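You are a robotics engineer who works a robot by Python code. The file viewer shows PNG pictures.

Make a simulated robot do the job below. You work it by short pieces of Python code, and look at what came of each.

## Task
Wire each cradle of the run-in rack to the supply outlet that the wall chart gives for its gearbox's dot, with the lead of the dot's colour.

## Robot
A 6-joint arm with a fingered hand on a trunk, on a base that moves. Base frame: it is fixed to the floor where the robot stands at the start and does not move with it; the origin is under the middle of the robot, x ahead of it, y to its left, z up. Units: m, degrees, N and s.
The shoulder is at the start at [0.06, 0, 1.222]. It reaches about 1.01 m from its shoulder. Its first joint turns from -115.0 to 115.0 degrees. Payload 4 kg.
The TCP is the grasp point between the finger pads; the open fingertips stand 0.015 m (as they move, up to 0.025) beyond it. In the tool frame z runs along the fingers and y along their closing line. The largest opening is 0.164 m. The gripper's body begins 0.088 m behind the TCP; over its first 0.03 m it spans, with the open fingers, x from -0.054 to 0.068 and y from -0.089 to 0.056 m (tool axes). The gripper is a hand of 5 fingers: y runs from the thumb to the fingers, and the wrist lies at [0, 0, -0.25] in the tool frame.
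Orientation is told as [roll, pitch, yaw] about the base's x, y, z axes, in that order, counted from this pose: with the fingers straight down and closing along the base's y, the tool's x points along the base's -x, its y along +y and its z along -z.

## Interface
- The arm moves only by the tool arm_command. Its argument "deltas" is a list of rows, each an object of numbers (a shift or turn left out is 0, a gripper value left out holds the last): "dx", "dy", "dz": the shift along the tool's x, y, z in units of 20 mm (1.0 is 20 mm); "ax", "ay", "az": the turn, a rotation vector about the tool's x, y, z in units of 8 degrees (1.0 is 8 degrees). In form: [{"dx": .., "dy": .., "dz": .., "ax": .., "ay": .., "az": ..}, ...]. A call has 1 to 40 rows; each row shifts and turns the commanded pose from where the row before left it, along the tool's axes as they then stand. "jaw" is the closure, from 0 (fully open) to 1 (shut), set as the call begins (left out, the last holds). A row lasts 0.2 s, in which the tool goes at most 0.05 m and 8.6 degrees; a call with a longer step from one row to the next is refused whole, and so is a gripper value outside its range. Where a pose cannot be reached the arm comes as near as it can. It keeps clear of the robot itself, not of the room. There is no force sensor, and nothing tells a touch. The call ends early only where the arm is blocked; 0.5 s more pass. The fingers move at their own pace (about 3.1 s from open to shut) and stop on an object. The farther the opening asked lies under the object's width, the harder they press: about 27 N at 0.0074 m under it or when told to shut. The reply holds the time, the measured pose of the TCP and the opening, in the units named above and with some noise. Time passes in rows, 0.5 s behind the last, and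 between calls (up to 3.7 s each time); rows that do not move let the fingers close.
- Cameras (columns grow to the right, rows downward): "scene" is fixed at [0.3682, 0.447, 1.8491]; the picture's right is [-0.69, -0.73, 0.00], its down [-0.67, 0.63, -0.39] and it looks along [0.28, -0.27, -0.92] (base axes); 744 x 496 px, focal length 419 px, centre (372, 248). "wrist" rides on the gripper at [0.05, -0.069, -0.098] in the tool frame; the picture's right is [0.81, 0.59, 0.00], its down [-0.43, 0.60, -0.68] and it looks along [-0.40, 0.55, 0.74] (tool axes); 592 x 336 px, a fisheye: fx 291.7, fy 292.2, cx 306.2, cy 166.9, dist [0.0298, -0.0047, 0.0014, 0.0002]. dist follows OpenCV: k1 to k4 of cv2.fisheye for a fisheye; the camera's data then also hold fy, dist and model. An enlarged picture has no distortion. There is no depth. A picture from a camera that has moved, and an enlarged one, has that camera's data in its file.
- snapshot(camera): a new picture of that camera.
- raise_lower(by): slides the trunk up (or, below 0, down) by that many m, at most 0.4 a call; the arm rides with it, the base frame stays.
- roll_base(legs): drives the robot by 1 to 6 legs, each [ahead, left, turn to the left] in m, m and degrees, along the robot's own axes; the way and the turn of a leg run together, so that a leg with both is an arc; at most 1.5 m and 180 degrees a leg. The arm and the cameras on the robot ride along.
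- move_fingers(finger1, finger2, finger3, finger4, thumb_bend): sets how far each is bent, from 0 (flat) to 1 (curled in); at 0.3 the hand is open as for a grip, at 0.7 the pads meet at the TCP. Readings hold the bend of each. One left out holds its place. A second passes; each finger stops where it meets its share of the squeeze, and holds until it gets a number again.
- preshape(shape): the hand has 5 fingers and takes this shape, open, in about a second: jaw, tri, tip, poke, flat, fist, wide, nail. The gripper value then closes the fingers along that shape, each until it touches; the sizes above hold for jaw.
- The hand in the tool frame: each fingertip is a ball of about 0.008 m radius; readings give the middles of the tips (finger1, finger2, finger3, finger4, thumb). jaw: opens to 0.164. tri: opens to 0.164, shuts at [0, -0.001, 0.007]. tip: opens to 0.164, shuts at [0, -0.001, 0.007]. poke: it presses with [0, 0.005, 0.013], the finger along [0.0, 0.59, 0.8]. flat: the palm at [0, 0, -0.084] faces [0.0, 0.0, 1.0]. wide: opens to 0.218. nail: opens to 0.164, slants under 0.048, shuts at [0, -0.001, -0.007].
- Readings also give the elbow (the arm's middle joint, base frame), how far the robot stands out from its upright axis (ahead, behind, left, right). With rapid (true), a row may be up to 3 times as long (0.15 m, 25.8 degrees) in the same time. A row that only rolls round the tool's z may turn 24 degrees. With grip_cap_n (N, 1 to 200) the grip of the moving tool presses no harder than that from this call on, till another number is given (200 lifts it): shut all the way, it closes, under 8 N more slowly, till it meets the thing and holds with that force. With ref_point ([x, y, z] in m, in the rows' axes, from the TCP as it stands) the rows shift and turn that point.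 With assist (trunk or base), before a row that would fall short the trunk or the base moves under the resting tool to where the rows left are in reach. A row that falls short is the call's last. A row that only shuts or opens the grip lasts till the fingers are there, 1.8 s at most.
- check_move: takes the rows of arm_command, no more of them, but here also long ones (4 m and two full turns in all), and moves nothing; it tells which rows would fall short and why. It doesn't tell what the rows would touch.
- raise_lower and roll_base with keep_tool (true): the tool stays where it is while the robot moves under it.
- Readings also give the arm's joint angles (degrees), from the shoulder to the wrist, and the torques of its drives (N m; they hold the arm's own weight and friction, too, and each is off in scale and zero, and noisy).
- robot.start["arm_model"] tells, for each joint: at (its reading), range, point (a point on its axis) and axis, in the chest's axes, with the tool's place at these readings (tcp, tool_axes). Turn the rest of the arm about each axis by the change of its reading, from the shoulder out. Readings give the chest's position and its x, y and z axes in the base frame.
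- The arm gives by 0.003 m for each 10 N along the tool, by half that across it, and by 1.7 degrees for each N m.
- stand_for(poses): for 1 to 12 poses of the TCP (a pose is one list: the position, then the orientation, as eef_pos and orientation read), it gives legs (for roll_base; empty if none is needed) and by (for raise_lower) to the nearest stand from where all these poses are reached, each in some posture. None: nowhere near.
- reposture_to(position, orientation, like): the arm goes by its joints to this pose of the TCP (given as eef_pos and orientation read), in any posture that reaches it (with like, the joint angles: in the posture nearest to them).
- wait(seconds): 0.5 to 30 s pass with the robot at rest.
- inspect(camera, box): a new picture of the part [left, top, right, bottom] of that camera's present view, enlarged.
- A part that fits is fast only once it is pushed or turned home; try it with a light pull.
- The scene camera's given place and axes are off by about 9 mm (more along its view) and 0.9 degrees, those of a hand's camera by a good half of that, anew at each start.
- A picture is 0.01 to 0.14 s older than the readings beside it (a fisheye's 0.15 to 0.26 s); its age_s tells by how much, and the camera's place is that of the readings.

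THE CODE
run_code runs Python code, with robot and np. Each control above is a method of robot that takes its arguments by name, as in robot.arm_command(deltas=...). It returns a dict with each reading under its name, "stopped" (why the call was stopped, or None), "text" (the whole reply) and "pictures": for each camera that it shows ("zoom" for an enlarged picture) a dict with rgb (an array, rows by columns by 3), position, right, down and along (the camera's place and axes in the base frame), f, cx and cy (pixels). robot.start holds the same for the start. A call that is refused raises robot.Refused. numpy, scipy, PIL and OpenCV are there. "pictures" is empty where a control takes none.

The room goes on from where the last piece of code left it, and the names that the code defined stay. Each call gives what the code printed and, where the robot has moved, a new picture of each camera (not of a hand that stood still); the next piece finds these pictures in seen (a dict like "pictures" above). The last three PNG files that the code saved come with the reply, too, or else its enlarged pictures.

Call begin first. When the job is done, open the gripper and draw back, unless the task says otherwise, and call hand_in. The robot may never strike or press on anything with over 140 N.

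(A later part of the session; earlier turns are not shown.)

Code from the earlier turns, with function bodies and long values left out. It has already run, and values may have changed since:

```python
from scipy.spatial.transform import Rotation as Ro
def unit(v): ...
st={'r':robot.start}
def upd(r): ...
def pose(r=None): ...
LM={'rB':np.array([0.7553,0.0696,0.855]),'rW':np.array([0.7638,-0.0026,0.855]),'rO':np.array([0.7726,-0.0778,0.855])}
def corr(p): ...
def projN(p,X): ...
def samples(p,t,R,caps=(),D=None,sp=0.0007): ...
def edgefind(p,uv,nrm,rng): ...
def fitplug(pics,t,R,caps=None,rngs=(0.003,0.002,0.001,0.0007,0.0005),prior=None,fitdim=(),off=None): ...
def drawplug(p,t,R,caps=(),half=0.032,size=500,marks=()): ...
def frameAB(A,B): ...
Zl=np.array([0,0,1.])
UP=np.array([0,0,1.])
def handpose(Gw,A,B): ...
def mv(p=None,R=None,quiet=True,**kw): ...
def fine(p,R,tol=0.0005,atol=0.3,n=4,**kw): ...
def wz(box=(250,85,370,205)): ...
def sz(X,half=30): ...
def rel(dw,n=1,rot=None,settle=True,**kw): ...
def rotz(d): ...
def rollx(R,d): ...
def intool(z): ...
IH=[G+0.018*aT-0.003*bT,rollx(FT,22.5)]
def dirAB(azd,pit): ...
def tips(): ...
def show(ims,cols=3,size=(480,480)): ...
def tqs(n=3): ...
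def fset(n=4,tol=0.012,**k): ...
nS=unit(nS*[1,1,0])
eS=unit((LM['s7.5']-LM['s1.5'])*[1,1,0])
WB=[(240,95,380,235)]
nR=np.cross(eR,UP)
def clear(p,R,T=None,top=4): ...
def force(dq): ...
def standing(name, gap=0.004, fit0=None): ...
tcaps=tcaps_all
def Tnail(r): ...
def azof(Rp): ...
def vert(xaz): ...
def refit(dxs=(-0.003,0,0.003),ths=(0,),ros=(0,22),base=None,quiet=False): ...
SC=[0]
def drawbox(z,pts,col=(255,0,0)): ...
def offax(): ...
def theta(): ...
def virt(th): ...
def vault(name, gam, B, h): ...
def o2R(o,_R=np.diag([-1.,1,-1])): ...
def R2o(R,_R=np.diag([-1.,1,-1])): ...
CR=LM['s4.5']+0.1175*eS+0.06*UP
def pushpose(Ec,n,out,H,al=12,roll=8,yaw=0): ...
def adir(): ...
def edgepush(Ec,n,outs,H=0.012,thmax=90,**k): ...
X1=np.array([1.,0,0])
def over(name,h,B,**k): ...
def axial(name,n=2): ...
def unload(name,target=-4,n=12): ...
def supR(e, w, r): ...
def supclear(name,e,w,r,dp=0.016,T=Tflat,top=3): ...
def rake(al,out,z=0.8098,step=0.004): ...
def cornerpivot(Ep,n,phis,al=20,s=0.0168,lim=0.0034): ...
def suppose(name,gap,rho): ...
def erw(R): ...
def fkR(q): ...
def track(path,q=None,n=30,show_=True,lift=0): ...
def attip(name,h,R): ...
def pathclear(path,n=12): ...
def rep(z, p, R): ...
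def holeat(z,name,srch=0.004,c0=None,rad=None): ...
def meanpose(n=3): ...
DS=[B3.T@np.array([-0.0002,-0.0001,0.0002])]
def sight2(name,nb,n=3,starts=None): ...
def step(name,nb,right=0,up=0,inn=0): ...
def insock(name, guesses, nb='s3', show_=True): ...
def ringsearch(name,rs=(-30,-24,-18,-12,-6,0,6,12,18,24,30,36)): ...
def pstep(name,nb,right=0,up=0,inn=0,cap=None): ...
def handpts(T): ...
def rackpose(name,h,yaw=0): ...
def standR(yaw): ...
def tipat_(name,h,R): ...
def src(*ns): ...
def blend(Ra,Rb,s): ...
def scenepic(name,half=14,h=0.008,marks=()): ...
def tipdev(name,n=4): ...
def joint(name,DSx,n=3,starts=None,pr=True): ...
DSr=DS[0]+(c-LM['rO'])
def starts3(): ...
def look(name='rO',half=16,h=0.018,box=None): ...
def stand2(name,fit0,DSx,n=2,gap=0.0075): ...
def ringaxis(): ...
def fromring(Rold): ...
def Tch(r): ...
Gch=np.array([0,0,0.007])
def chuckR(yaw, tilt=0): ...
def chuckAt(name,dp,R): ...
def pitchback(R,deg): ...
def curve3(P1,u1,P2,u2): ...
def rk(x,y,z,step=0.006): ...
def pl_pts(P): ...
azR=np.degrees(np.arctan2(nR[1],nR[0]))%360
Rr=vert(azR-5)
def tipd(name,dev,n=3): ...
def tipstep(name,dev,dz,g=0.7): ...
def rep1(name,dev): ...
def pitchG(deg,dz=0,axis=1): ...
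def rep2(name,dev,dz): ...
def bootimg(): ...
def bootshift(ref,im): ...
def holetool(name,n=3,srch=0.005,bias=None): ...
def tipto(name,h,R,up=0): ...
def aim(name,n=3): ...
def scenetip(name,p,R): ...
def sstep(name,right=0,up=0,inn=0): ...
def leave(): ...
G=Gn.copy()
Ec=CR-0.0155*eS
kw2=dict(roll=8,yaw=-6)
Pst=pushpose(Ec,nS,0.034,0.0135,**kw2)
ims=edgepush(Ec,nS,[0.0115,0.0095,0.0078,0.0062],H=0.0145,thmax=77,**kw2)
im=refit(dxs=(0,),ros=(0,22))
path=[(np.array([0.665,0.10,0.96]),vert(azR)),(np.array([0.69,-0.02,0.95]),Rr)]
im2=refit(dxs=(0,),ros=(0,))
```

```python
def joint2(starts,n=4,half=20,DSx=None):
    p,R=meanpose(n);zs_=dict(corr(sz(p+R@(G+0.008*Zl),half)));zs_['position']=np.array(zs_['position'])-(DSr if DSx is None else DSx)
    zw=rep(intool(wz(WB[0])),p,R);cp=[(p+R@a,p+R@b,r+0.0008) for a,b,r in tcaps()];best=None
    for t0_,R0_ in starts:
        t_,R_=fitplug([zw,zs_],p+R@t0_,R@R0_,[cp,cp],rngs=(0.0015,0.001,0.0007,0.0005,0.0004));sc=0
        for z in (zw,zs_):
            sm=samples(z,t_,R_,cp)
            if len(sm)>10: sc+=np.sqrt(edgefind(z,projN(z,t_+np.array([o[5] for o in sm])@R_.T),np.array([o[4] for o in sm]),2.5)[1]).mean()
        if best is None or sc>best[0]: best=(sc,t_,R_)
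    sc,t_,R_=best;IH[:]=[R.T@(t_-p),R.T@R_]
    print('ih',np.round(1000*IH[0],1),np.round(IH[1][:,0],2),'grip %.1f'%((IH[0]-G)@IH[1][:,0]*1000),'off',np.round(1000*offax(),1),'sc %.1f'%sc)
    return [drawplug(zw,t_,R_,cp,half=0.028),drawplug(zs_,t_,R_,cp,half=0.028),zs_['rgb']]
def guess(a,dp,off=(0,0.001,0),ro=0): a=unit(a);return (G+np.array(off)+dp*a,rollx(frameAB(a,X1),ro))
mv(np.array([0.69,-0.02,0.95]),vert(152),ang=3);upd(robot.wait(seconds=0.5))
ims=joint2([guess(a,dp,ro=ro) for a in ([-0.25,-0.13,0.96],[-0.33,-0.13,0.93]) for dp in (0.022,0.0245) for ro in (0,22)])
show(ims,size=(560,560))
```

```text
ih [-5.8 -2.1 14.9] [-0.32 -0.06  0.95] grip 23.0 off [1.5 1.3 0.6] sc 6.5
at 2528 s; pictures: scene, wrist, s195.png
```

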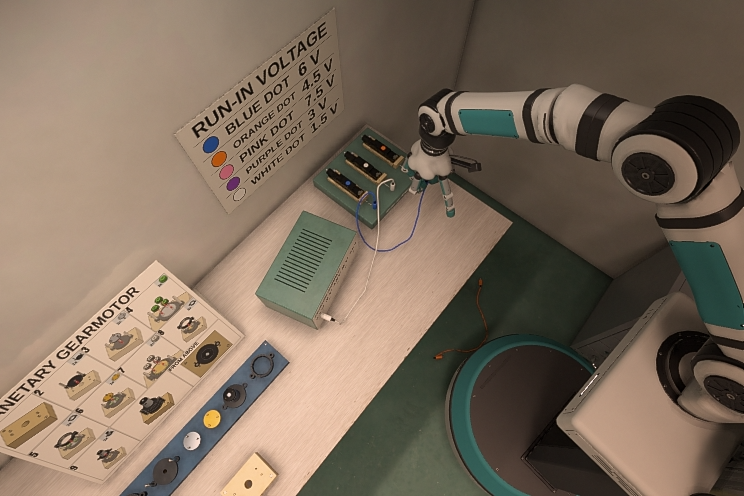

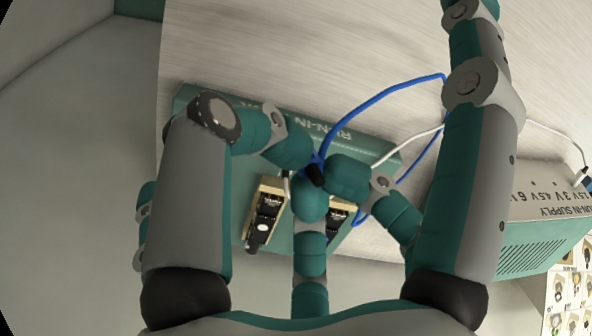

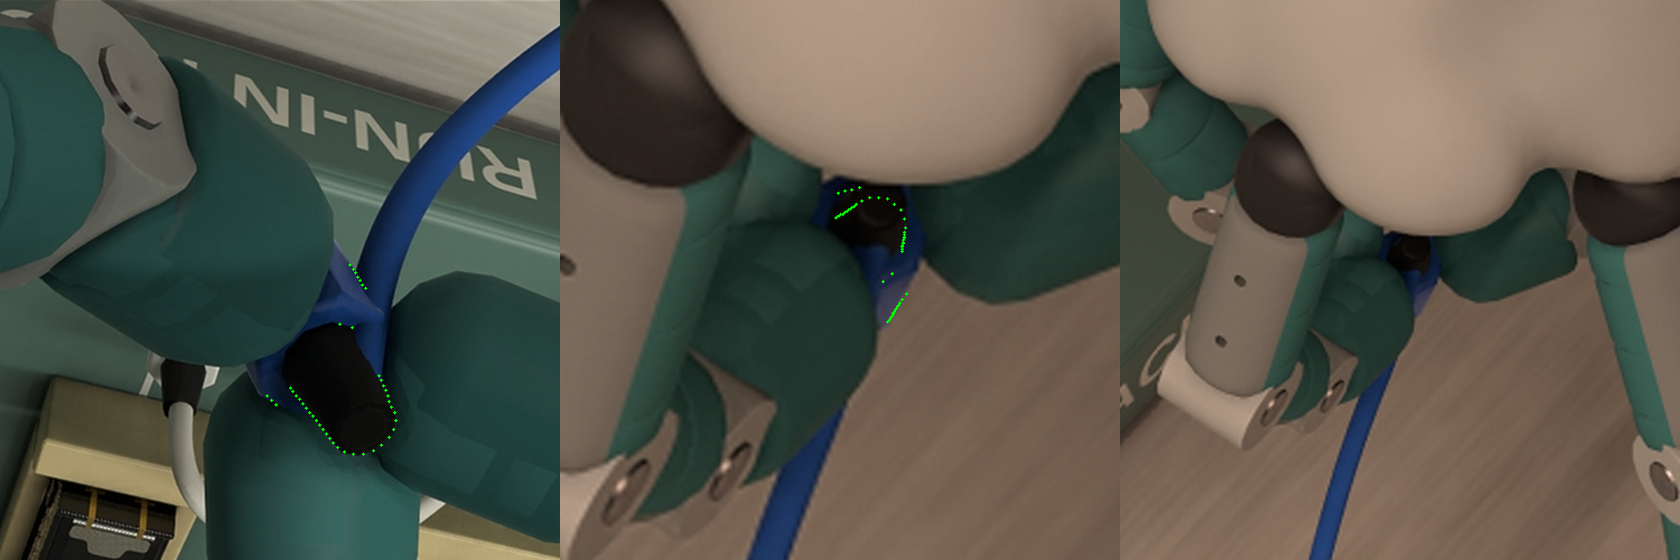

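```python
def tiltto(R,azd,deg):
    h=np.array([np.cos(np.radians(azd)),np.sin(np.radians(azd)),0]);return Ro.from_rotvec(np.cross(h,UP)*np.radians(deg)).as_matrix()@R
Rt=tiltto(vert(165),125,45);print(np.round(Rt[:,2],2));P=(np.array([0.67,0.0,0.96]),Rt);track([P]);print(pathclear([P]))
mv(*P,ang=3);upd(robot.wait(seconds=1))
ims=joint2([guess(a,dp,ro=ro) for a in ([-0.25,-0.13,0.96],[-0.33,-0.08,0.93]) for dp in (0.022,0.0245) for ro in (0,22)],DSx=DS[0])
show(ims,size=(560,560))
```

```text
[-0.41  0.58 -0.71]
[ 12.  72.  45.  30.  97. -92.]  wrist range [  0.  50. -92.] [ 30.  97. -64.] err 0.0
[('f4-plugrW', 42.1)]
ih [-5.3 -3.7 14.3] [-0.32 -0.1   0.94] grip 22.4 off [1.8 0.4 0.7] sc 7.7
at 2534 s; pictures: scene, wrist, s196.png
```

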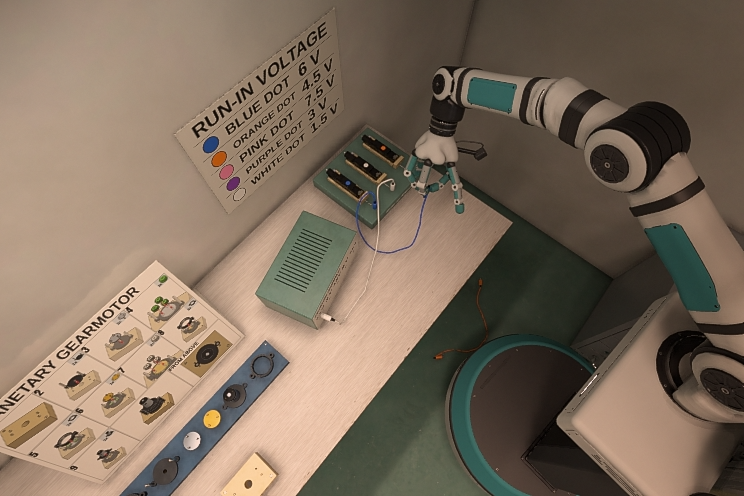

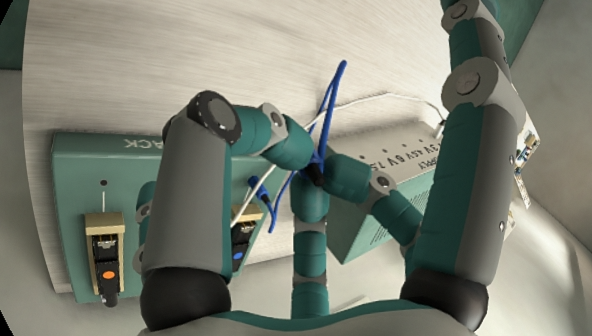

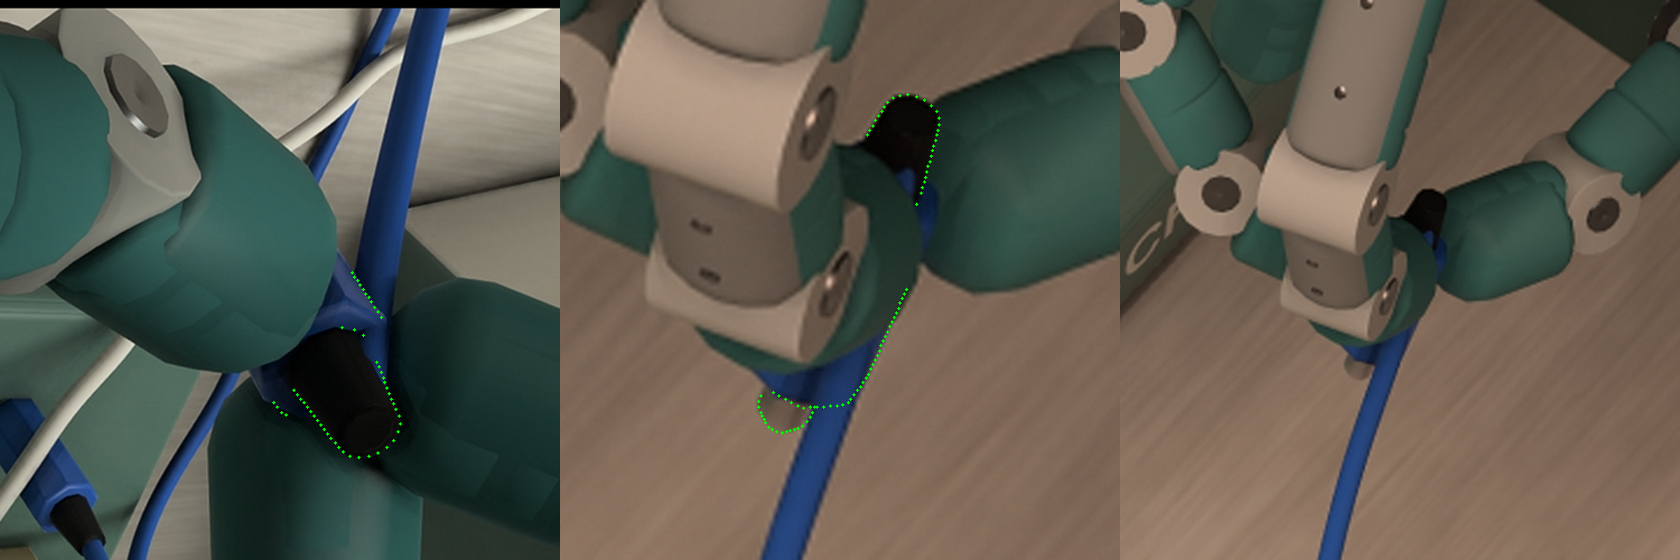

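```python
IHb=[IH[0].copy(),IH[1].copy()]
fine(np.array([0.69,-0.03,0.95]),vert(170),ang=3,n=2,tol=0.002,atol=1)
T=np.array(st['r']['fingertips'])
def halfR(yaw,s): return blend(vert(azR+yaw),over('rO',0,rotz(yaw)@nR)[1],s)
for yaw in (-30,-25,-20,-15,-10):
    R=vert(azR+yaw);print(yaw,[clear(*tipat_('rO',-0.003,halfR(yaw,s)),T,2) for s in (0.4,0.6)],clear(LM['rO']+(0.001+0.020)*UP-R@G,R,T,2))
```

```text
fine 1 [-0.7  1.2 -0.2] [ 0.   0.  -0.2] J [2.7, 48.4, 0.0, 80.7, 0.0, 50.8, -82.5]
-30 [[('f3-blockrO', 1.8), ('f3-cradlerO', 4.2)], [('f3-blockrO', 0.9), ('f3-cradlerO', 2.2)]] [('f3-blockrO', -5.1), ('f3-cradlerO', -0.4)]
-25 [[('f3-blockrO', 2.5), ('f3-cradlerO', 6.3)], [('f3-blockrO', 1.3), ('f3-cradlerO', 3.7)]] [('f3-blockrO', -4.6), ('f3-cradlerO', 1.7)]
-20 [[('f4-rack', 1.4), ('f3-blockrO', 3.8)], [('f4-rack', 0.8), ('f3-blockrO', 2.1)]] [('f3-blockrO', -3.5), ('f3-cradlerO', 4.7)]
-15 [[('f4-rack', -3.9), ('f3-blockrO', 5.6)], [('f4-rack', -5.8), ('f3-blockrO', 3.6)]] [('f3-blockrO', -1.5), ('f4-rack', 2.1)]
-10 [[('f4-rack', -5.2), ('f3-blockrO', 7.8)], [('f4-rack', -11.4), ('f3-blockrO', 5.6)]] [('f4-rack', 0.1), ('f3-blockrO', 1.1)]
at 2539 s; pictures: scene, wrist
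```

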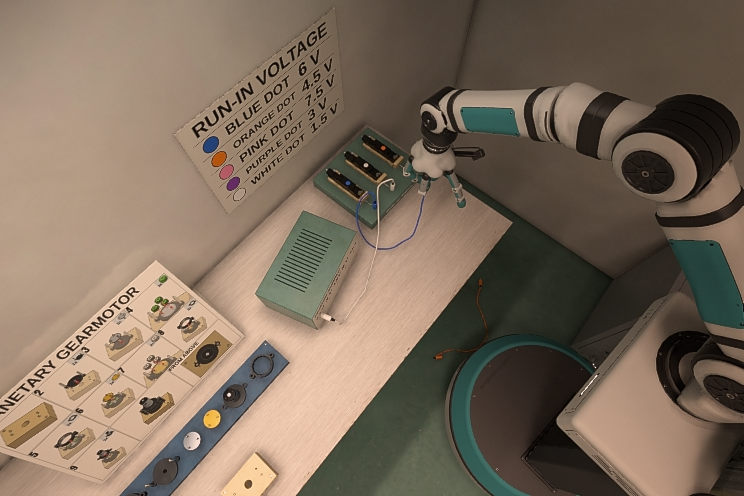

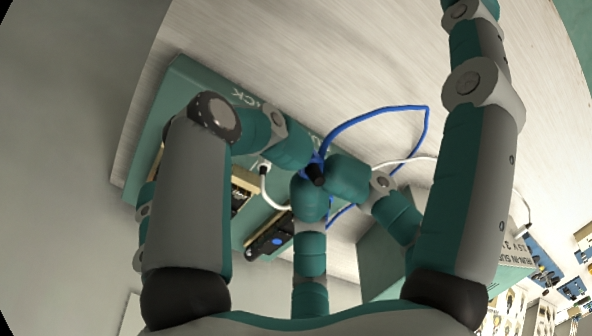

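```python
def refit3(ths=(0,),quiet=False,sig=0.0005):
    z=intool(wz(WB[0]));cp=[(a,b,r+0.0008) for a,b,r in tcaps()];t0,R0_=IH[0],IH[1];a0=R0_[:,0];d0=(t0-G)@a0;piv=t0-d0*a0;best=None
    def pr(t,R): return (t-d0*R[:,0]-piv)/sig
    ax=unit(np.cross(a0,Zl)+1e-6)
    for th in ths:
        Q=Ro.from_rotvec(ax*np.radians(th)).as_matrix()
        t_,R_=fitplug([z],piv+Q@(t0-piv),Q@R0_,[cp],rngs=(0.0012,0.0007,0.0005,0.0004),prior=pr)
        sm=samples(z,t_,R_,cp);uv=projN(z,t_+np.array([o[5] for o in sm])@R_.T);sc=np.sqrt(edgefind(z,uv,np.array([o[4] for o in sm]),2.5)[1]).mean()
        if best is None or sc>best[0]: best=(sc,t_,R_)
    IH[:]=best[1:];SC[0]=best[0]
    if not quiet: print('ih',np.round(1000*IH[0],1),np.round(IH[1][:,0],2),'grip %.1f'%((IH[0]-G)@IH[1][:,0]*1000),'off',np.round(1000*offax(),1),'sc %.1f'%best[0])
    return drawplug(z,*IH,cp,half=0.028)
im0=refit3();IH[:]=[IHb[0].copy(),IHb[1].copy()]
Rh=halfR(-23,0.45);path=[(np.array([0.74,-0.065,0.94]),Rh),tipat_('rO',0.035,Rh),tipat_('rO',0.020,Rh)];print(pathclear(path))
for P in path: mv(*P,step=0.008,ang=3)
upd(robot.wait(seconds=0.5));im1=refit3();IH[:]=[IHb[0].copy(),IHb[1].copy()]
h,X,s,im,p,R=holetool('rO');print('seen',np.round(1000*h,1),'kin',np.round(1000*X,1),'%.2f'%s,'dev',np.round(1000*R@(h-X),1))
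show([im0,im1,im,robot.inspect(camera='scene',box=[340,130,460,270])['pictures']['zoom']['rgb']],cols=4,size=(450,450))
```

```text
ih [-5.5 -3.2 14.4] [-0.32 -0.08  0.94] grip 22.5 off [1.7 0.6 0.6] sc 4.2
[('f4-cradlerO', 54.3), ('f4-cradlerO', 31.7), ('f4-rack', 19.8)]
ih [-5.7 -5.3 15. ] [-0.31 -0.17  0.94] grip 23.4 off [1.5 0.6 0.6] sc 3.6
seen [-13.9  -3.4  49.5] kin [-13.3  -5.5  49.4] 0.53 dev [1.2 1.9 0. ]
at 2547 s; pictures: scene, wrist, s197.png
```

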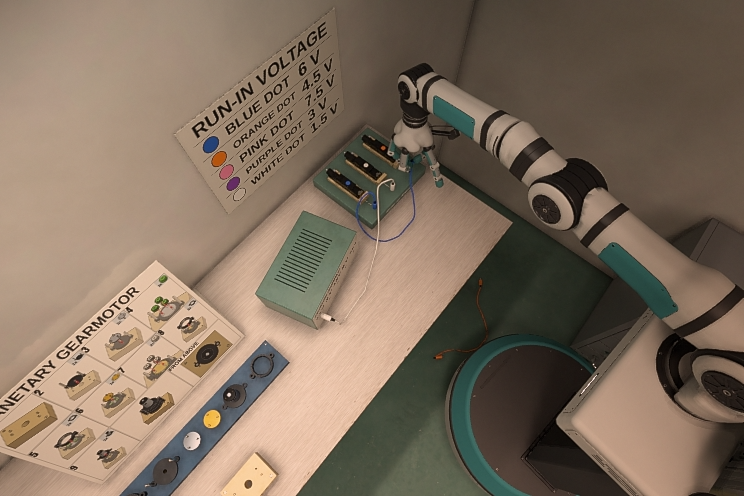

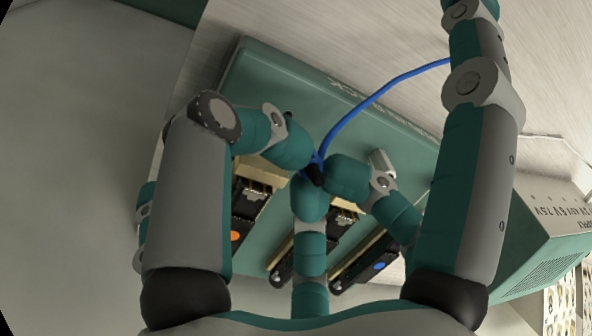

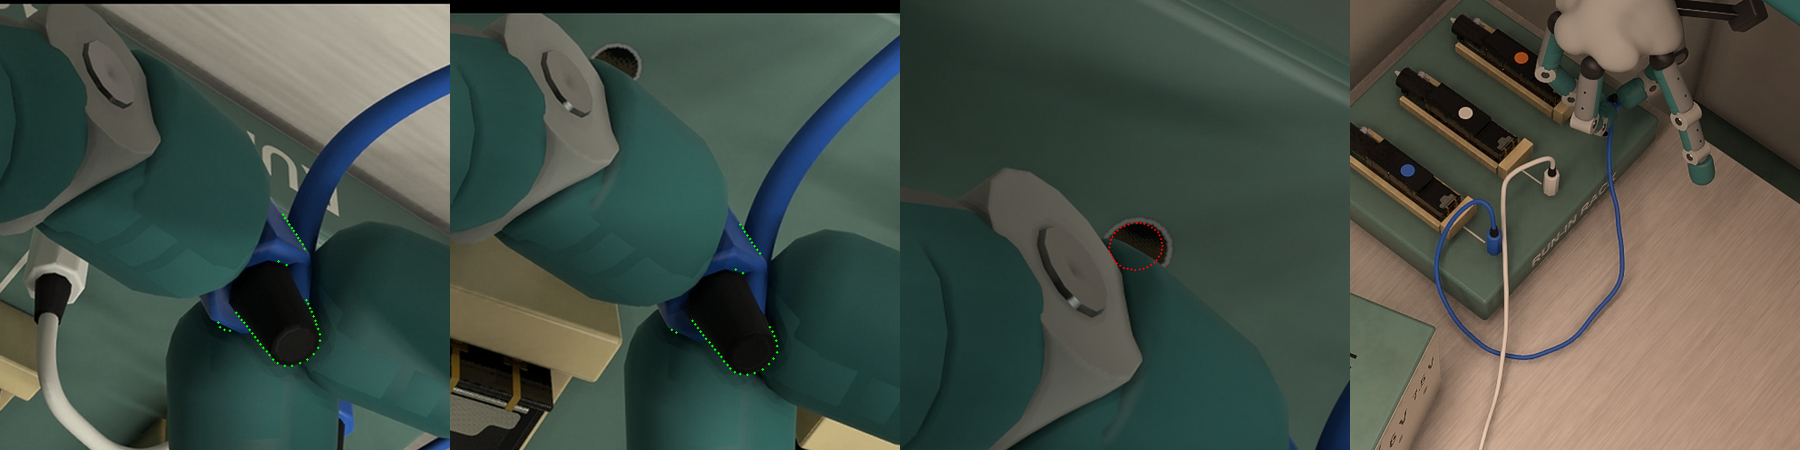

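```python
rel([0,0,0.012],2);rel([0,0,-0.003]);tipT=IHb[0]+0.009*IHb[1][:,0];ds=[]
for i in range(2):
    h,X,s,im,p,R=holetool('rO',n=4);d=R@(h-tipT);ds.append(d);print('hole from tip',np.round(1000*d,1),'%.2f'%s,'dev',np.round(1000*R@(h-X),1))
d=np.mean(ds,0);dev=R@(h-X)*[1,1,0];rel([d[0],d[1],d[2]+0.0065],6);q0=tqs(3);REF=bootimg();ims=[im,REF]
def rep3(name):
    d=tipd(name,dev);f=force(tqs(2)-q0);im=bootimg();print('tip',np.round(1000*d,1),'F',np.round(f,1),'boot',bootshift(REF,im),clear(*pose(),top=2));return d,f,im
for i in range(7):
    rel([0,0,-0.0015]);d,f,im=rep3('rO');ims.append(im)
    if f[2]>2.2 or d[2]<-0.002: break
show(ims[:2]+ims[-3:],cols=5,size=(360,360))
```

```text
hole from tip [  3.3   0.9 -35.2] 0.70 dev [-1.3  0.9 -0. ]
hole from tip [  3.3   0.9 -35.2] 0.70 dev [-1.3  0.9 -0. ]
tip [0.7 2.  5.2] F [-0.2 -0.1  0.4] boot [0.04 0.   0.99] [('f4-rack', 6.1), ('f3-blockrO', 10.4)]
tip [-0.   1.1  4.8] F [-0.  -0.2  0.1] boot [0.04 0.   0.99] [('f4-rack', 6.4), ('f3-blockrO', 10.2)]
tip [-0.   1.1  4.8] F [-0.1 -0.1 -0.1] boot [0.04 0.   0.99] [('f4-rack', 6.4), ('f3-blockrO', 10.2)]
tip [-0.6  0.9  3.7] F [-0.7 -0.9  1.2] boot [-0.04  0.07  0.95] [('f4-rack', 5.9), ('f3-blockrO', 9.7)]
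tip [-1.1  1.4  1. ] F [-0.3 -0.9  2.1] boot [-0.04  0.11  0.94] [('f4-rack', 4.0), ('f3-blockrO', 7.8)]
tip [-0.   1.3  1.3] F [-0.7 -0.7  3.3] boot [0.   0.22 0.94] [('f4-rack', 4.4), ('f3-blockrO', 7.5)]
at 2578 s; pictures: scene, wrist, s198.png
```

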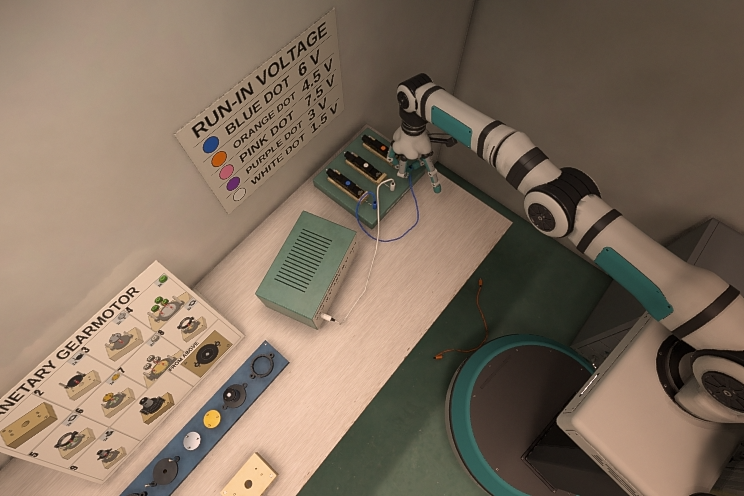

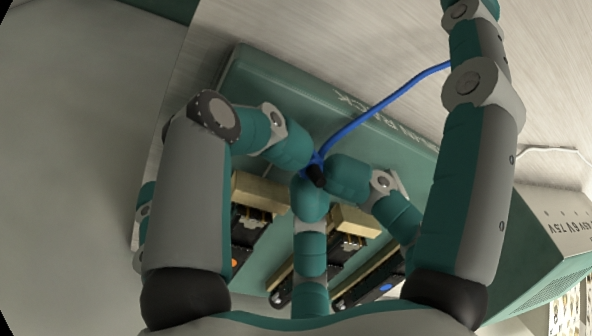

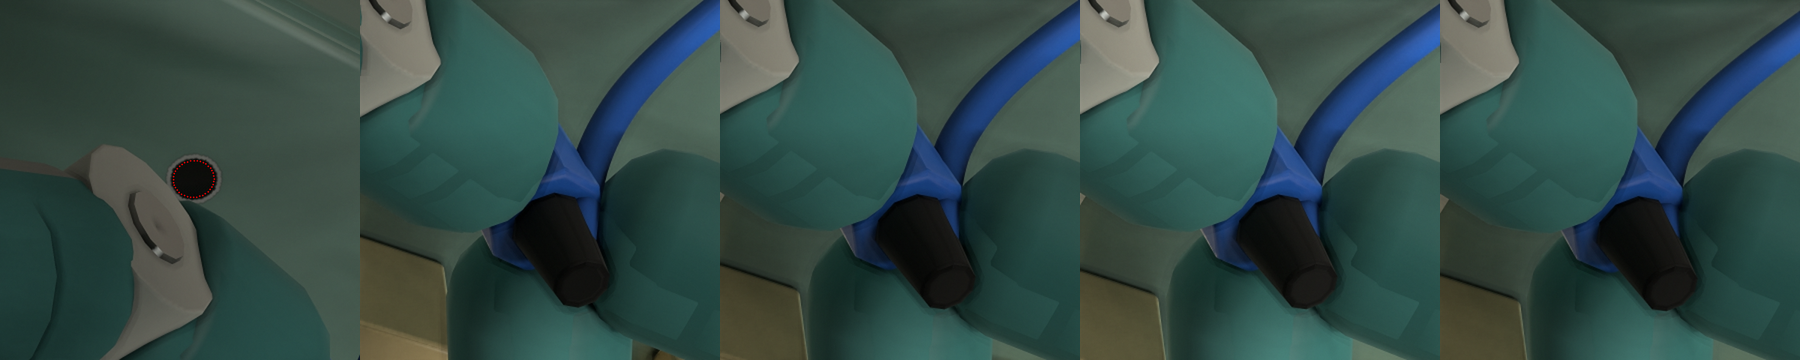

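```python
def straighten(Rb,n=4,name='rO'):
    p,R=meanpose(4);a0=R@IH[1][:,0];d0=(IH[0]-G)@IH[1][:,0];piv=IH[0]-d0*IH[1][:,0];L=d0+0.009;tp=p+R@piv+L*a0;pp,Rp0=p,R;ims=[];Rw=R@IH[1]
    for k in range(1,n+1):
        s=k/n;Rk_=blend(R,Rb,s);a=unit((1-s)*a0-s*UP);pk=tp-L*a-Rk_@piv
        rel(pk-pp,3,rot=np.degrees(Ro.from_matrix(Rk_@Rp0.T).as_rotvec()));pp,Rp0=pk,Rk_
        at=Rk_.T@a;Q=Ro.from_rotvec(np.cross(IH[1][:,0],at)).as_matrix();IH[:]=[piv+d0*at,Q@IH[1]];print('expect',np.round(at,2),end=' ')
        ims.append(refit3(ths=(0,-4)));f=force(tqs(2)-q0);print('    tip',np.round(1000*tipd(name,dev),1),'F',np.round(f,1),clear(*pose(),top=2))
        if np.linalg.norm(f)>7: break
    return ims
ims=straighten(vert(azR-9));show(ims,cols=4,size=(450,450))
```

```text
expect [-0.24 -0.08  0.97] ih [-4.3 -4.7 14.5] [-0.25 -0.15  0.96] grip 22.5 off [1.4 0.6 0.5] sc 4.2
    tip [-0.7 -1.2 -0.5] F [-1.2 -0.1  3.5] [('f4-rack', 3.5), ('f3-blockrO', 6.9)]
expect [-0.16 -0.06  0.99] ih [-2.8 -3.9 15. ] [-0.19 -0.11  0.98] grip 22.7 off [1.5 0.6 0.4] sc 4.4
    tip [-1.4  0.7  0.8] F [-1.1  0.5  1.9] [('f4-rack', 5.1), ('f3-blockrO', 10.1)]
expect [-0.08 -0.04  1.  ] ih [-1.2 -3.6 15.4] [-0.13 -0.1   0.99] grip 22.9 off [1.6 0.7 0.3] sc 4.5
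    tip [-0.3 -0.2  0.1] F [-1.3  0.4  3.7] [('f4-rack', 7.7), ('f3-blockrO', 9.7)]
expect [0. 0. 1.] ih [ 0.2 -2.8 16. ] [-0.05 -0.07  1.  ] grip 23.4 off [1.5 0.9 0.1] sc 4.3
    tip [ 0.1 -0.  -0.3] F [-1.8  0.8  2.8] [('f4-cradlerO', 10.0), ('f3-blockrO', 10.6)]
at 2597 s; pictures: scene, wrist, s199.png
```

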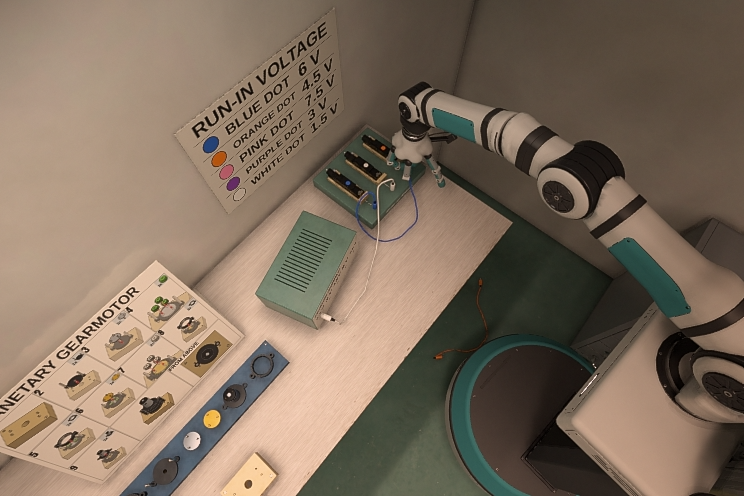

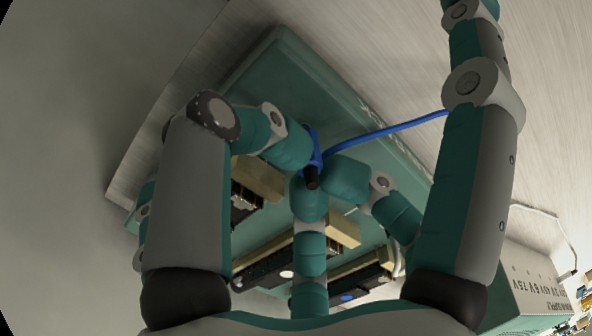

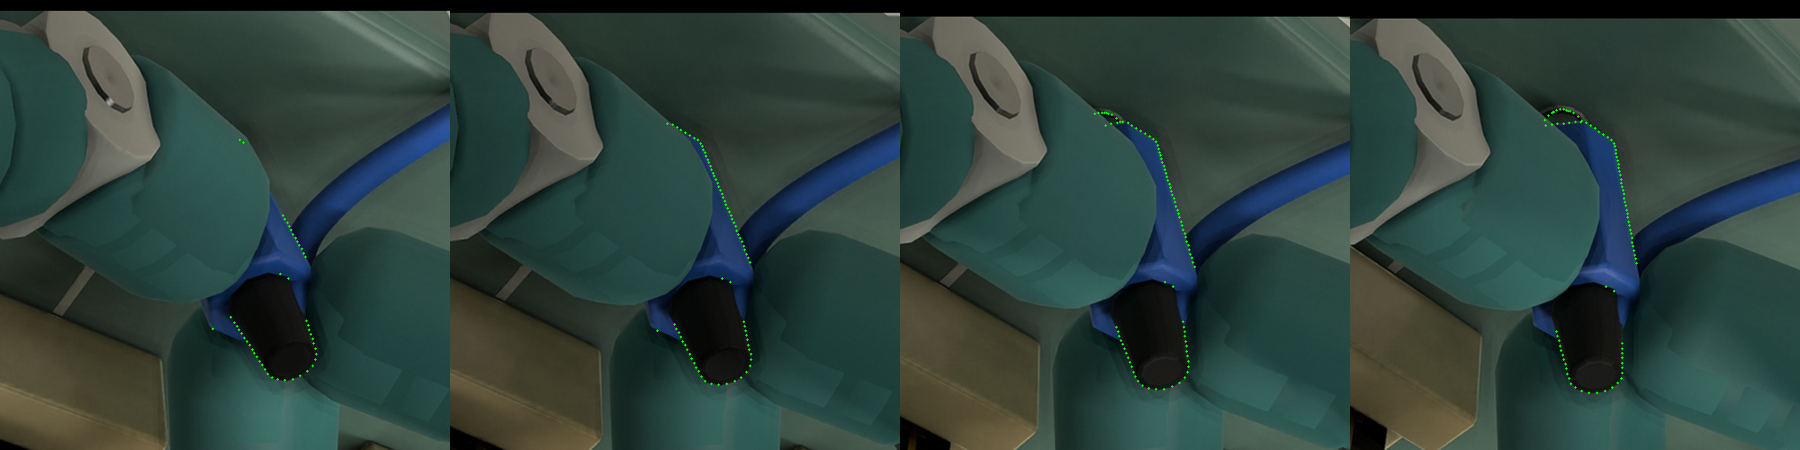

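```python
def rep4(name):
    im=refit3(quiet=True,sig=0.002);d=tipd(name,dev);f=force(tqs(2)-q0)
    print('tip',np.round(1000*d,1),'F',np.round(f,1),'ih',np.round(1000*IH[0],1),np.round(IH[1][:,0],2),'sc %.1f'%SC[0],clear(*pose(),top=2));return d,f,im
aw=pose()[1]@IH[1][:,0];rel([0.018*aw[0],0.018*aw[1],0])
upd(robot.arm_command(deltas=[{}]*3,jaw=1.0,grip_cap_n=27));tips();d,f,im=rep4('rO');z0=IH[0][2];ims=[im]
for i in range(11):
    rel([0,0,-0.002]);d,f,im=rep4('rO');ims.append(im)
    if f[2]>17 or (d[2]<-0.0065 and f[2]>12) or np.linalg.norm(offax())>0.004 or z0-IH[0][2]>0.006: break
show(ims[-5:],cols=5,size=(360,360));tips()
```

```text
bend [0.26, 0.74, 0.74, 0.26, 0.62] [[90.1, -29.0, 3.7], [6.9, 10.9, -8.6], [-7.9, 8.9, -7.8], [-90.6, -29.8, 4.4], [0.4, -12.0, -8.1]]
tip [ 0.2 -0.  -1.1] F [-2.  -0.7  3. ] ih [ 0.2 -0.8 17.1] [-0.04 -0.04  1.  ] sc 4.4 [('f4-cradlerO', 10.0), ('f4-rack', 10.1)]
tip [ 0.8 -0.   0.9] F [-2.8 -0.8  6.3] ih [ 1.1 -1.8 14.9] [-0.04 -0.01  1.  ] sc 4.4 [('f3-blockrO', 9.4), ('f4-cradlerO', 9.5)]
tip [ 0.  -0.1 -1.8] F [-2.9 -1.1  8.7] ih [ 1.2 -1.7 15.3] [-0.03 -0.02  1.  ] sc 4.0 [('f4-rack', 7.8), ('f3-blockrO', 7.9)]
tip [-0.4 -0.1 -1. ] F [-3.1 -1.1 10. ] ih [ 1.5 -1.8 14.9] [-0.02 -0.02  1.  ] sc 4.1 [('f4-rack', 8.2), ('f3-blockrO', 8.2)]
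tip [-0.3 -0.8 -0.8] F [-2.2  0.  10.8] ih [ 1.7 -1.9 14.3] [-0.01 -0.02  1.  ] sc 4.2 [('f3-blockrO', 7.5), ('f4-rack', 7.8)]
tip [-0.9 -1.7 -5.3] F [-1.8 -1.9  9.7] ih [ 2.  -2.3 13.4] [-0.02 -0.01  1.  ] sc 4.1 [('f4-rack', 2.4), ('f3-blockrO', 3.8)]
tip [-0.3 -1.  -5.3] F [-2.6 -2.2 10.8] ih [ 2.  -1.9 13.7] [-0.01 -0.    1.  ] sc 3.8 [('f4-rack', 2.7), ('f3-blockrO', 3.6)]
tip [-0.1 -0.7 -6.1] F [-3.4 -2.3 14.3] ih [ 1.8 -1.4 14.4] [ 0.   -0.01  1.  ] sc 3.7 [('f4-rack', 2.6), ('f3-blockrO', 3.4)]
tip [ 0.  -0.6 -6.4] F [-4.1 -2.4 16.1] ih [ 1.7 -1.3 14.5] [ 0.01 -0.01  1.  ] sc 3.7 [('f4-rack', 2.5), ('f3-blockrO', 3.2)]
tip [ 0.4 -0.3 -7.1] F [-5.  -2.3 19. ] ih [ 1.6 -0.8 15.1] [ 0.02 -0.01  1.  ] sc 3.8 [('f4-rack', 3.2), ('f3-blockrO', 4.2)]
bend [0.27, 0.74, 0.74, 0.26, 0.62] [[90.2, -28.1, 4.8], [6.3, 9.0, -8.9], [-5.8, 9.2, -8.5], [-89.0, -28.8, 4.9], [0.4, -12.0, -8.1]]
at 2633 s; pictures: scene, wrist, s200.png
```

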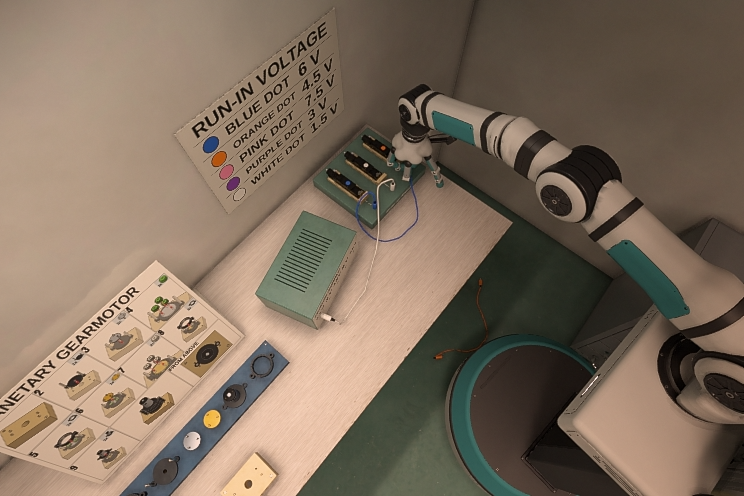

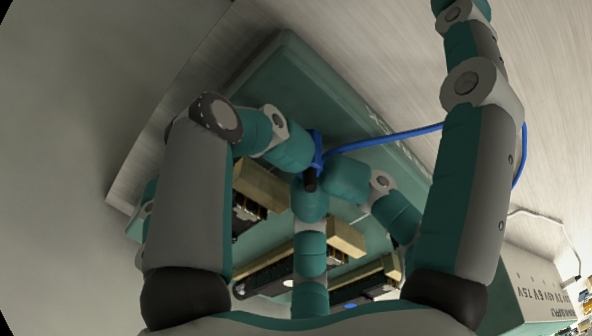

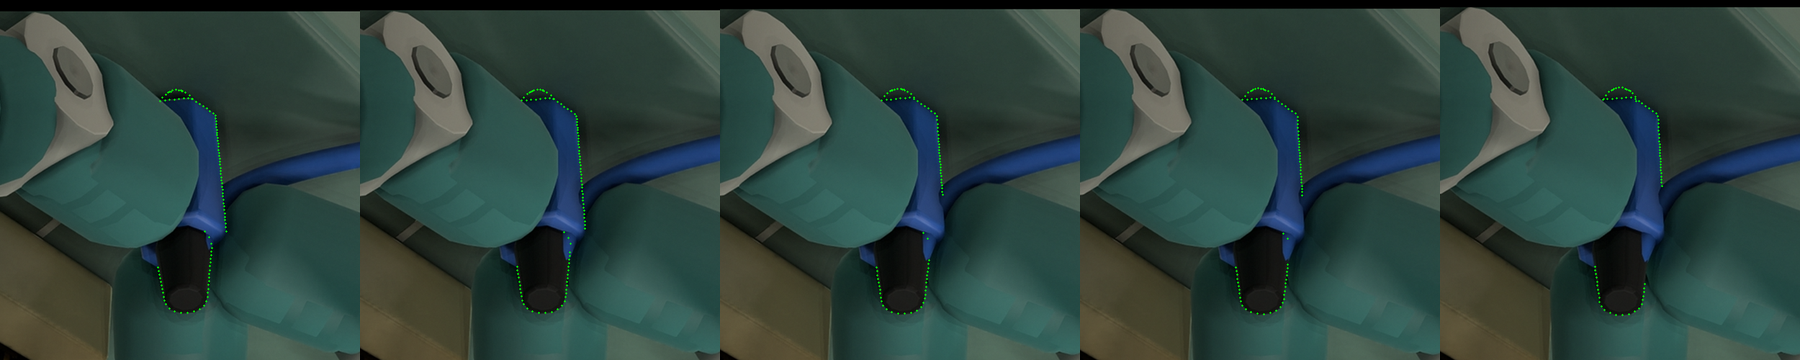

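```python
f=unload('rO',target=0)
upd(robot.arm_command(deltas=[{}]*5,jaw=0.87,grip_cap_n=5));print(np.round(force(tqs(2)-q0),1))
rel([0,0,0.012],3);rel([0,0,0.02],3);A=[wz((230,90,390,250))['rgb']]
upd(robot.arm_command(deltas=[{}]*4,jaw=0.7,grip_cap_n=200));rel([0,0,0.05],4)
mv(np.array([0.77,-0.075,1.0]),Rr);upd(robot.preshape(shape='jaw'));upd(robot.arm_command(deltas=[{}]*12,jaw=0.81,grip_cap_n=200));upd(robot.wait(seconds=1))
mv(np.array([0.77,-0.075,1.0]),vert(100));Rc=chuckR(-72);mv(np.array([0.78,-0.075,0.98]),Rc);mv(*chuckAt('rO',0.085,Rc),step=0.012);upd(robot.wait(seconds=1))
W4=corr(wz((240,30,360,150)));S4=corr(sz(LM['rO']+0.015*UP+0.02*nR,28))
show(A+[W4['rgb'],S4['rgb']],size=(592,592))
```

```text
pos 17.6 F n 19.2 e1 1.7 e2 5.2 0.01
   pos 17.7 F n 13.9 e1 2.3 e2 0.8 0.0095
   pos 17.5 F n 7.3 e1 1.4 e2 -1.0 0.0092
   pos 17.7 F n 3.6 e1 1.2 e2 -2.4 0.0091
   pos 18.9 F n 0.6 e1 2.1 e2 -1.7 0.0088
[-0.7  0.2  1.4]
at 2668 s; pictures: scene, wrist, s201.png
```

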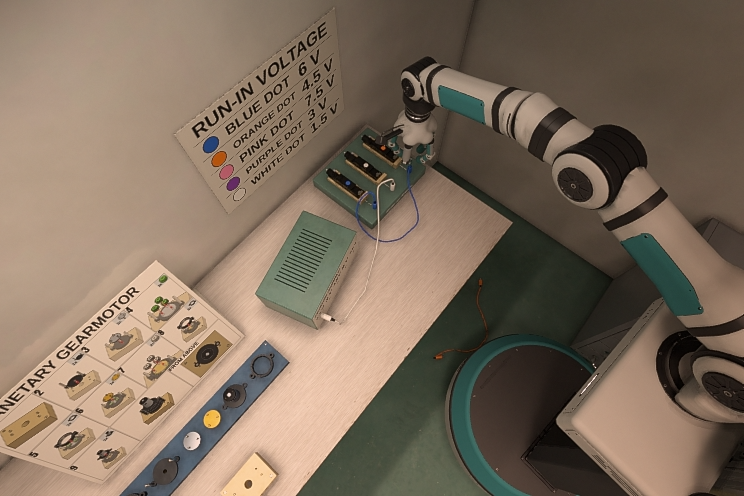

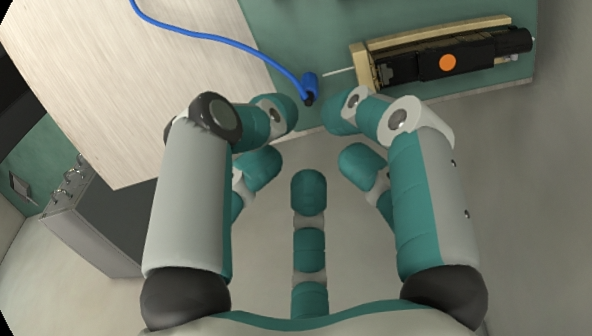

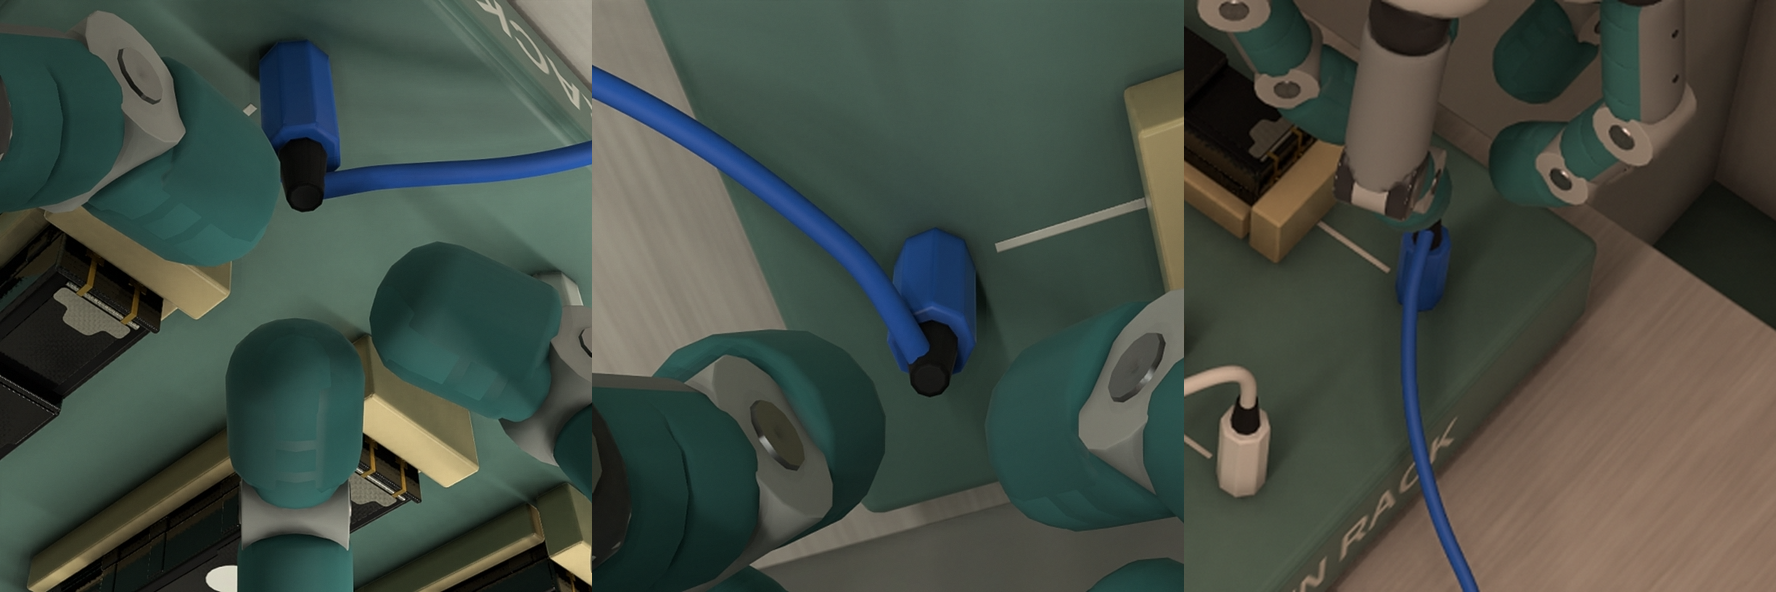

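```python
print(W4['rgb'].shape,S4['rgb'].shape)
S4c=dict(S4);S4c['position']=np.array(S4['position'])-DSr
k=496/592;off=(744-496)/2
su=[((u-1184)*k+off,v*k) for u,v in [(1426,238),(1419,265),(1413,295),(1409,340),(1410,400),(1422,460),(1445,530)]]
wu=[(u-592,v) for u,v in [(922,358),(900,320),(880,290),(850,255),(815,222),(760,178),(700,135),(640,100),(592,76)]]
CBl=curve3(S4c,su,W4,wu)
for c in CBl: d=c-LM['rO'];print('r %.1f az %.0f z %.1f'%(1000*np.hypot(*d[:2]),np.degrees(np.arctan2(d[1],d[0])),1000*d[2]))
```

```text
(592, 592, 3) (496, 744, 3)
(326.7567567567568, 199.4054054054054) [ 0.786  -0.0721  0.8666] 0.1
(320.8918918918919, 222.02702702702703) [ 0.7832 -0.067   0.8623] 0.1
(315.8648648648649, 247.16216216216216) [ 0.7793 -0.0614  0.8586] 0.1
(312.51351351351354, 284.86486486486484) [ 0.7718 -0.0529  0.8548] 0.0
(313.35135135135135, 335.13513513513516) [ 0.7606 -0.0425  0.8501] 0.1
(323.4054054054054, 385.4054054054054) [ 0.7483 -0.0353  0.8433] 0.0
(342.6756756756757, 444.05405405405406) [ 0.7394 -0.0403  0.8146] 3.8
r 3.4 az 131 z 29.7
r 9.2 az 123 z 25.5
r 16.1 az 124 z 21.8
r 27.3 az 127 z 17.9
r 42.5 az 131 z 13.3
r 56.1 az 135 z 6.4
r 59.8 az 145 z -22.2
at 2668 s; pictures: none, as the robot has not moved
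```

```python
Rc=chuckR(-169);print([clear(*chuckAt('rO',dp_,Rc),Tch(rad),2) for dp_,rad in ((0.03,0.0225),(0.024,0.0205),(0.018,0.0187),(0.018,0.0115))])
mv(*chuckAt('rO',0.085,chuckR(-120)));mv(*chuckAt('rO',0.085,Rc));print(st['r']['joint angles']);mv(*chuckAt('rO',0.05,Rc),step=0.01);upd(robot.wait(seconds=0.5))
t_,R_,im=standing('rO',fit0=(LM['rO']+0.001*UP,rollx(frameAB(-UP,nR),10)))
ims=[im];q0=tqs(2)
for dp_ in (0.038,0.030):
    mv(*chuckAt('rO',dp_,Rc),step=0.004);f=force(tqs(2)-q0);print(dp_,np.round(f,1),clear(*pose(),top=2));ims.append(wz((230,80,390,240))['rgb'])
ims.append(sz(LM['rO']+0.02*UP,25)['rgb'])
show(ims,cols=4,size=(450,450))
```

```text
[[('th-blockrO', 4.3), ('th-cradlerO', 7.0)], [('th-blockrO', 1.5), ('th-cradlerO', 4.5)], [('th-blockrO', -1.5), ('th-cradlerO', 3.9)], [('th-blockrO', 2.5), ('f1-rack', 8.1)]]
[5.8, 69.4, 0.0, 44.3, -0.3, 66.1, 156.3]
standing: gap 1.2 e1 0.6 e2 -0.0 lean e1 1.3 e2 -1.5 sc 3.9
0.038 [ 0.1 -0.   0. ] [('th-blockrO', 10.4), ('th-cradlerO', 12.5)]
0.03 [ 0.1 -0.  -0.1] [('th-blockrO', 3.7), ('th-cradlerO', 6.5)]
at 2679 s; pictures: scene, wrist, s202.png
```

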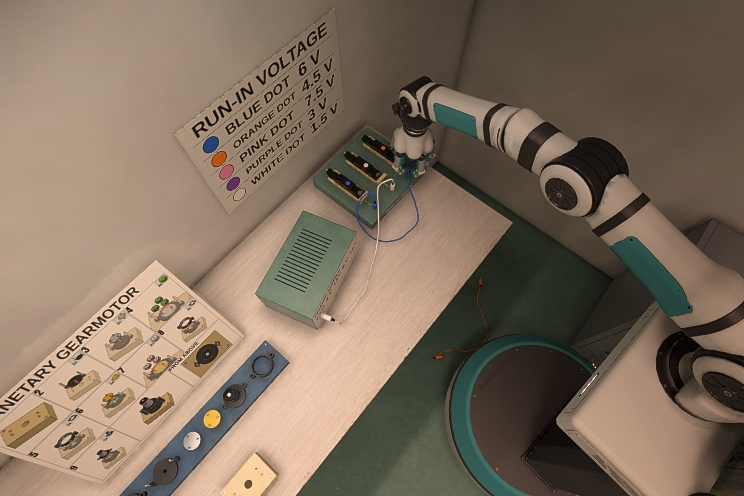

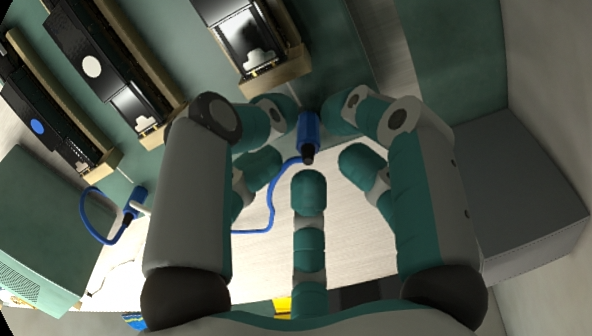

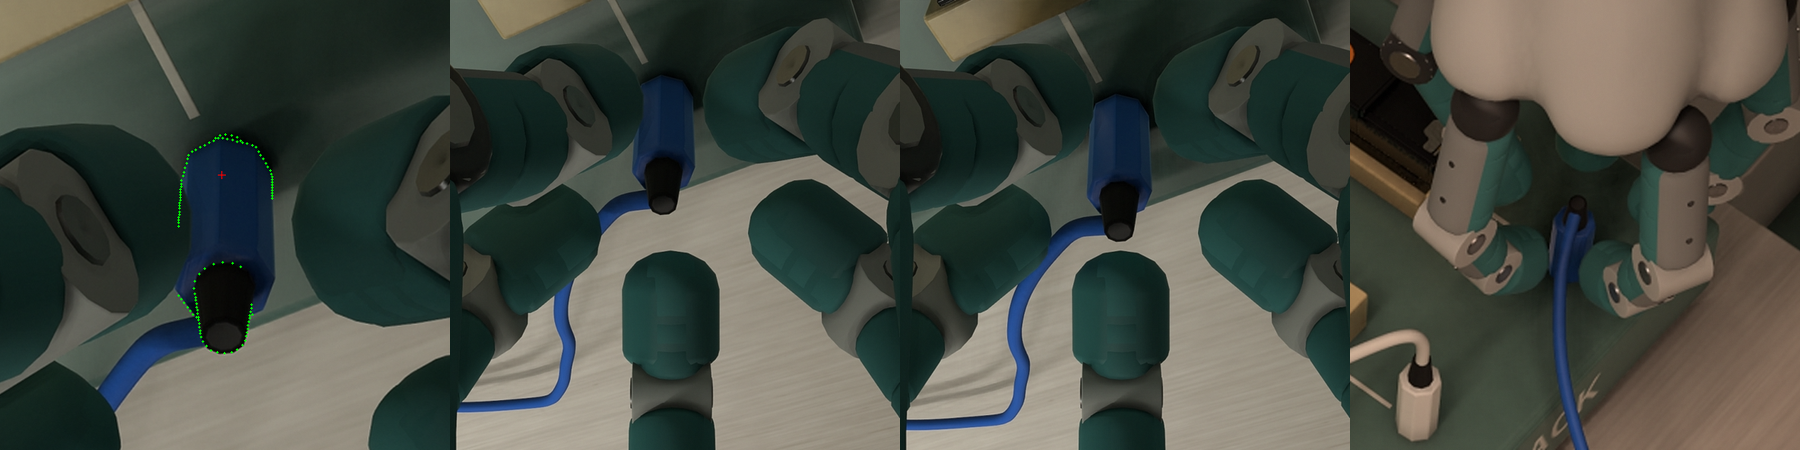

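```python
fset(thumb_bend=0.66,finger1=0.645,finger2=0.635);tips();P=chuckAt('rO',0.018,Rc);print(clear(*P,top=2))
fine(*P,step=0.003,ang=2,n=2,tol=0.001);print(np.round(force(tqs(2)-q0),1))
G=Gch.copy();p,R=meanpose(3);IH[:]=[R.T@(LM['rO']+0.001*UP-p),R.T@frameAB(-UP,nR)];print(np.round(1000*IH[0],1));aT=np.array([1.,0,0]);WB[0]=(245,85,375,215)
im=refit(dxs=(0,),ros=(0,11,22,33));A=[im,sz(LM['rO']+0.02*UP,20)['rgb']]
show(A,size=(560,560))
```

```text
bend [0.64, 0.63, 0.63, 0.63, 0.66] [[18.8, -6.2, 6.9], [12.6, 17.9, 6.9], [-13.2, 18.1, 5.5], [-22.2, -7.4, 5.9], [-0.1, -15.9, 6.8]]
[('th-blockrO', 0.1), ('th-cradlerO', 5.8)]
fine 0 [ 0.1 -0.1 -0.6] [ 0.    0.   -0.19] J [6.0, 77.0, 0.0, 39.9, 0.0, 63.0, 156.4]
[ 0.2  0.  -0.3]
[-0.   0.1 23.6]
front [-1.   0.1 22. ] tip [-0.7 -0.2 30.9] axis [ 0.031 -0.031  0.999] theta 87.5 | grip from front 14.9 axis off [-1.5  0.5  0.1] sc 4.1
at 2685 s; pictures: scene, wrist, s203.png
```

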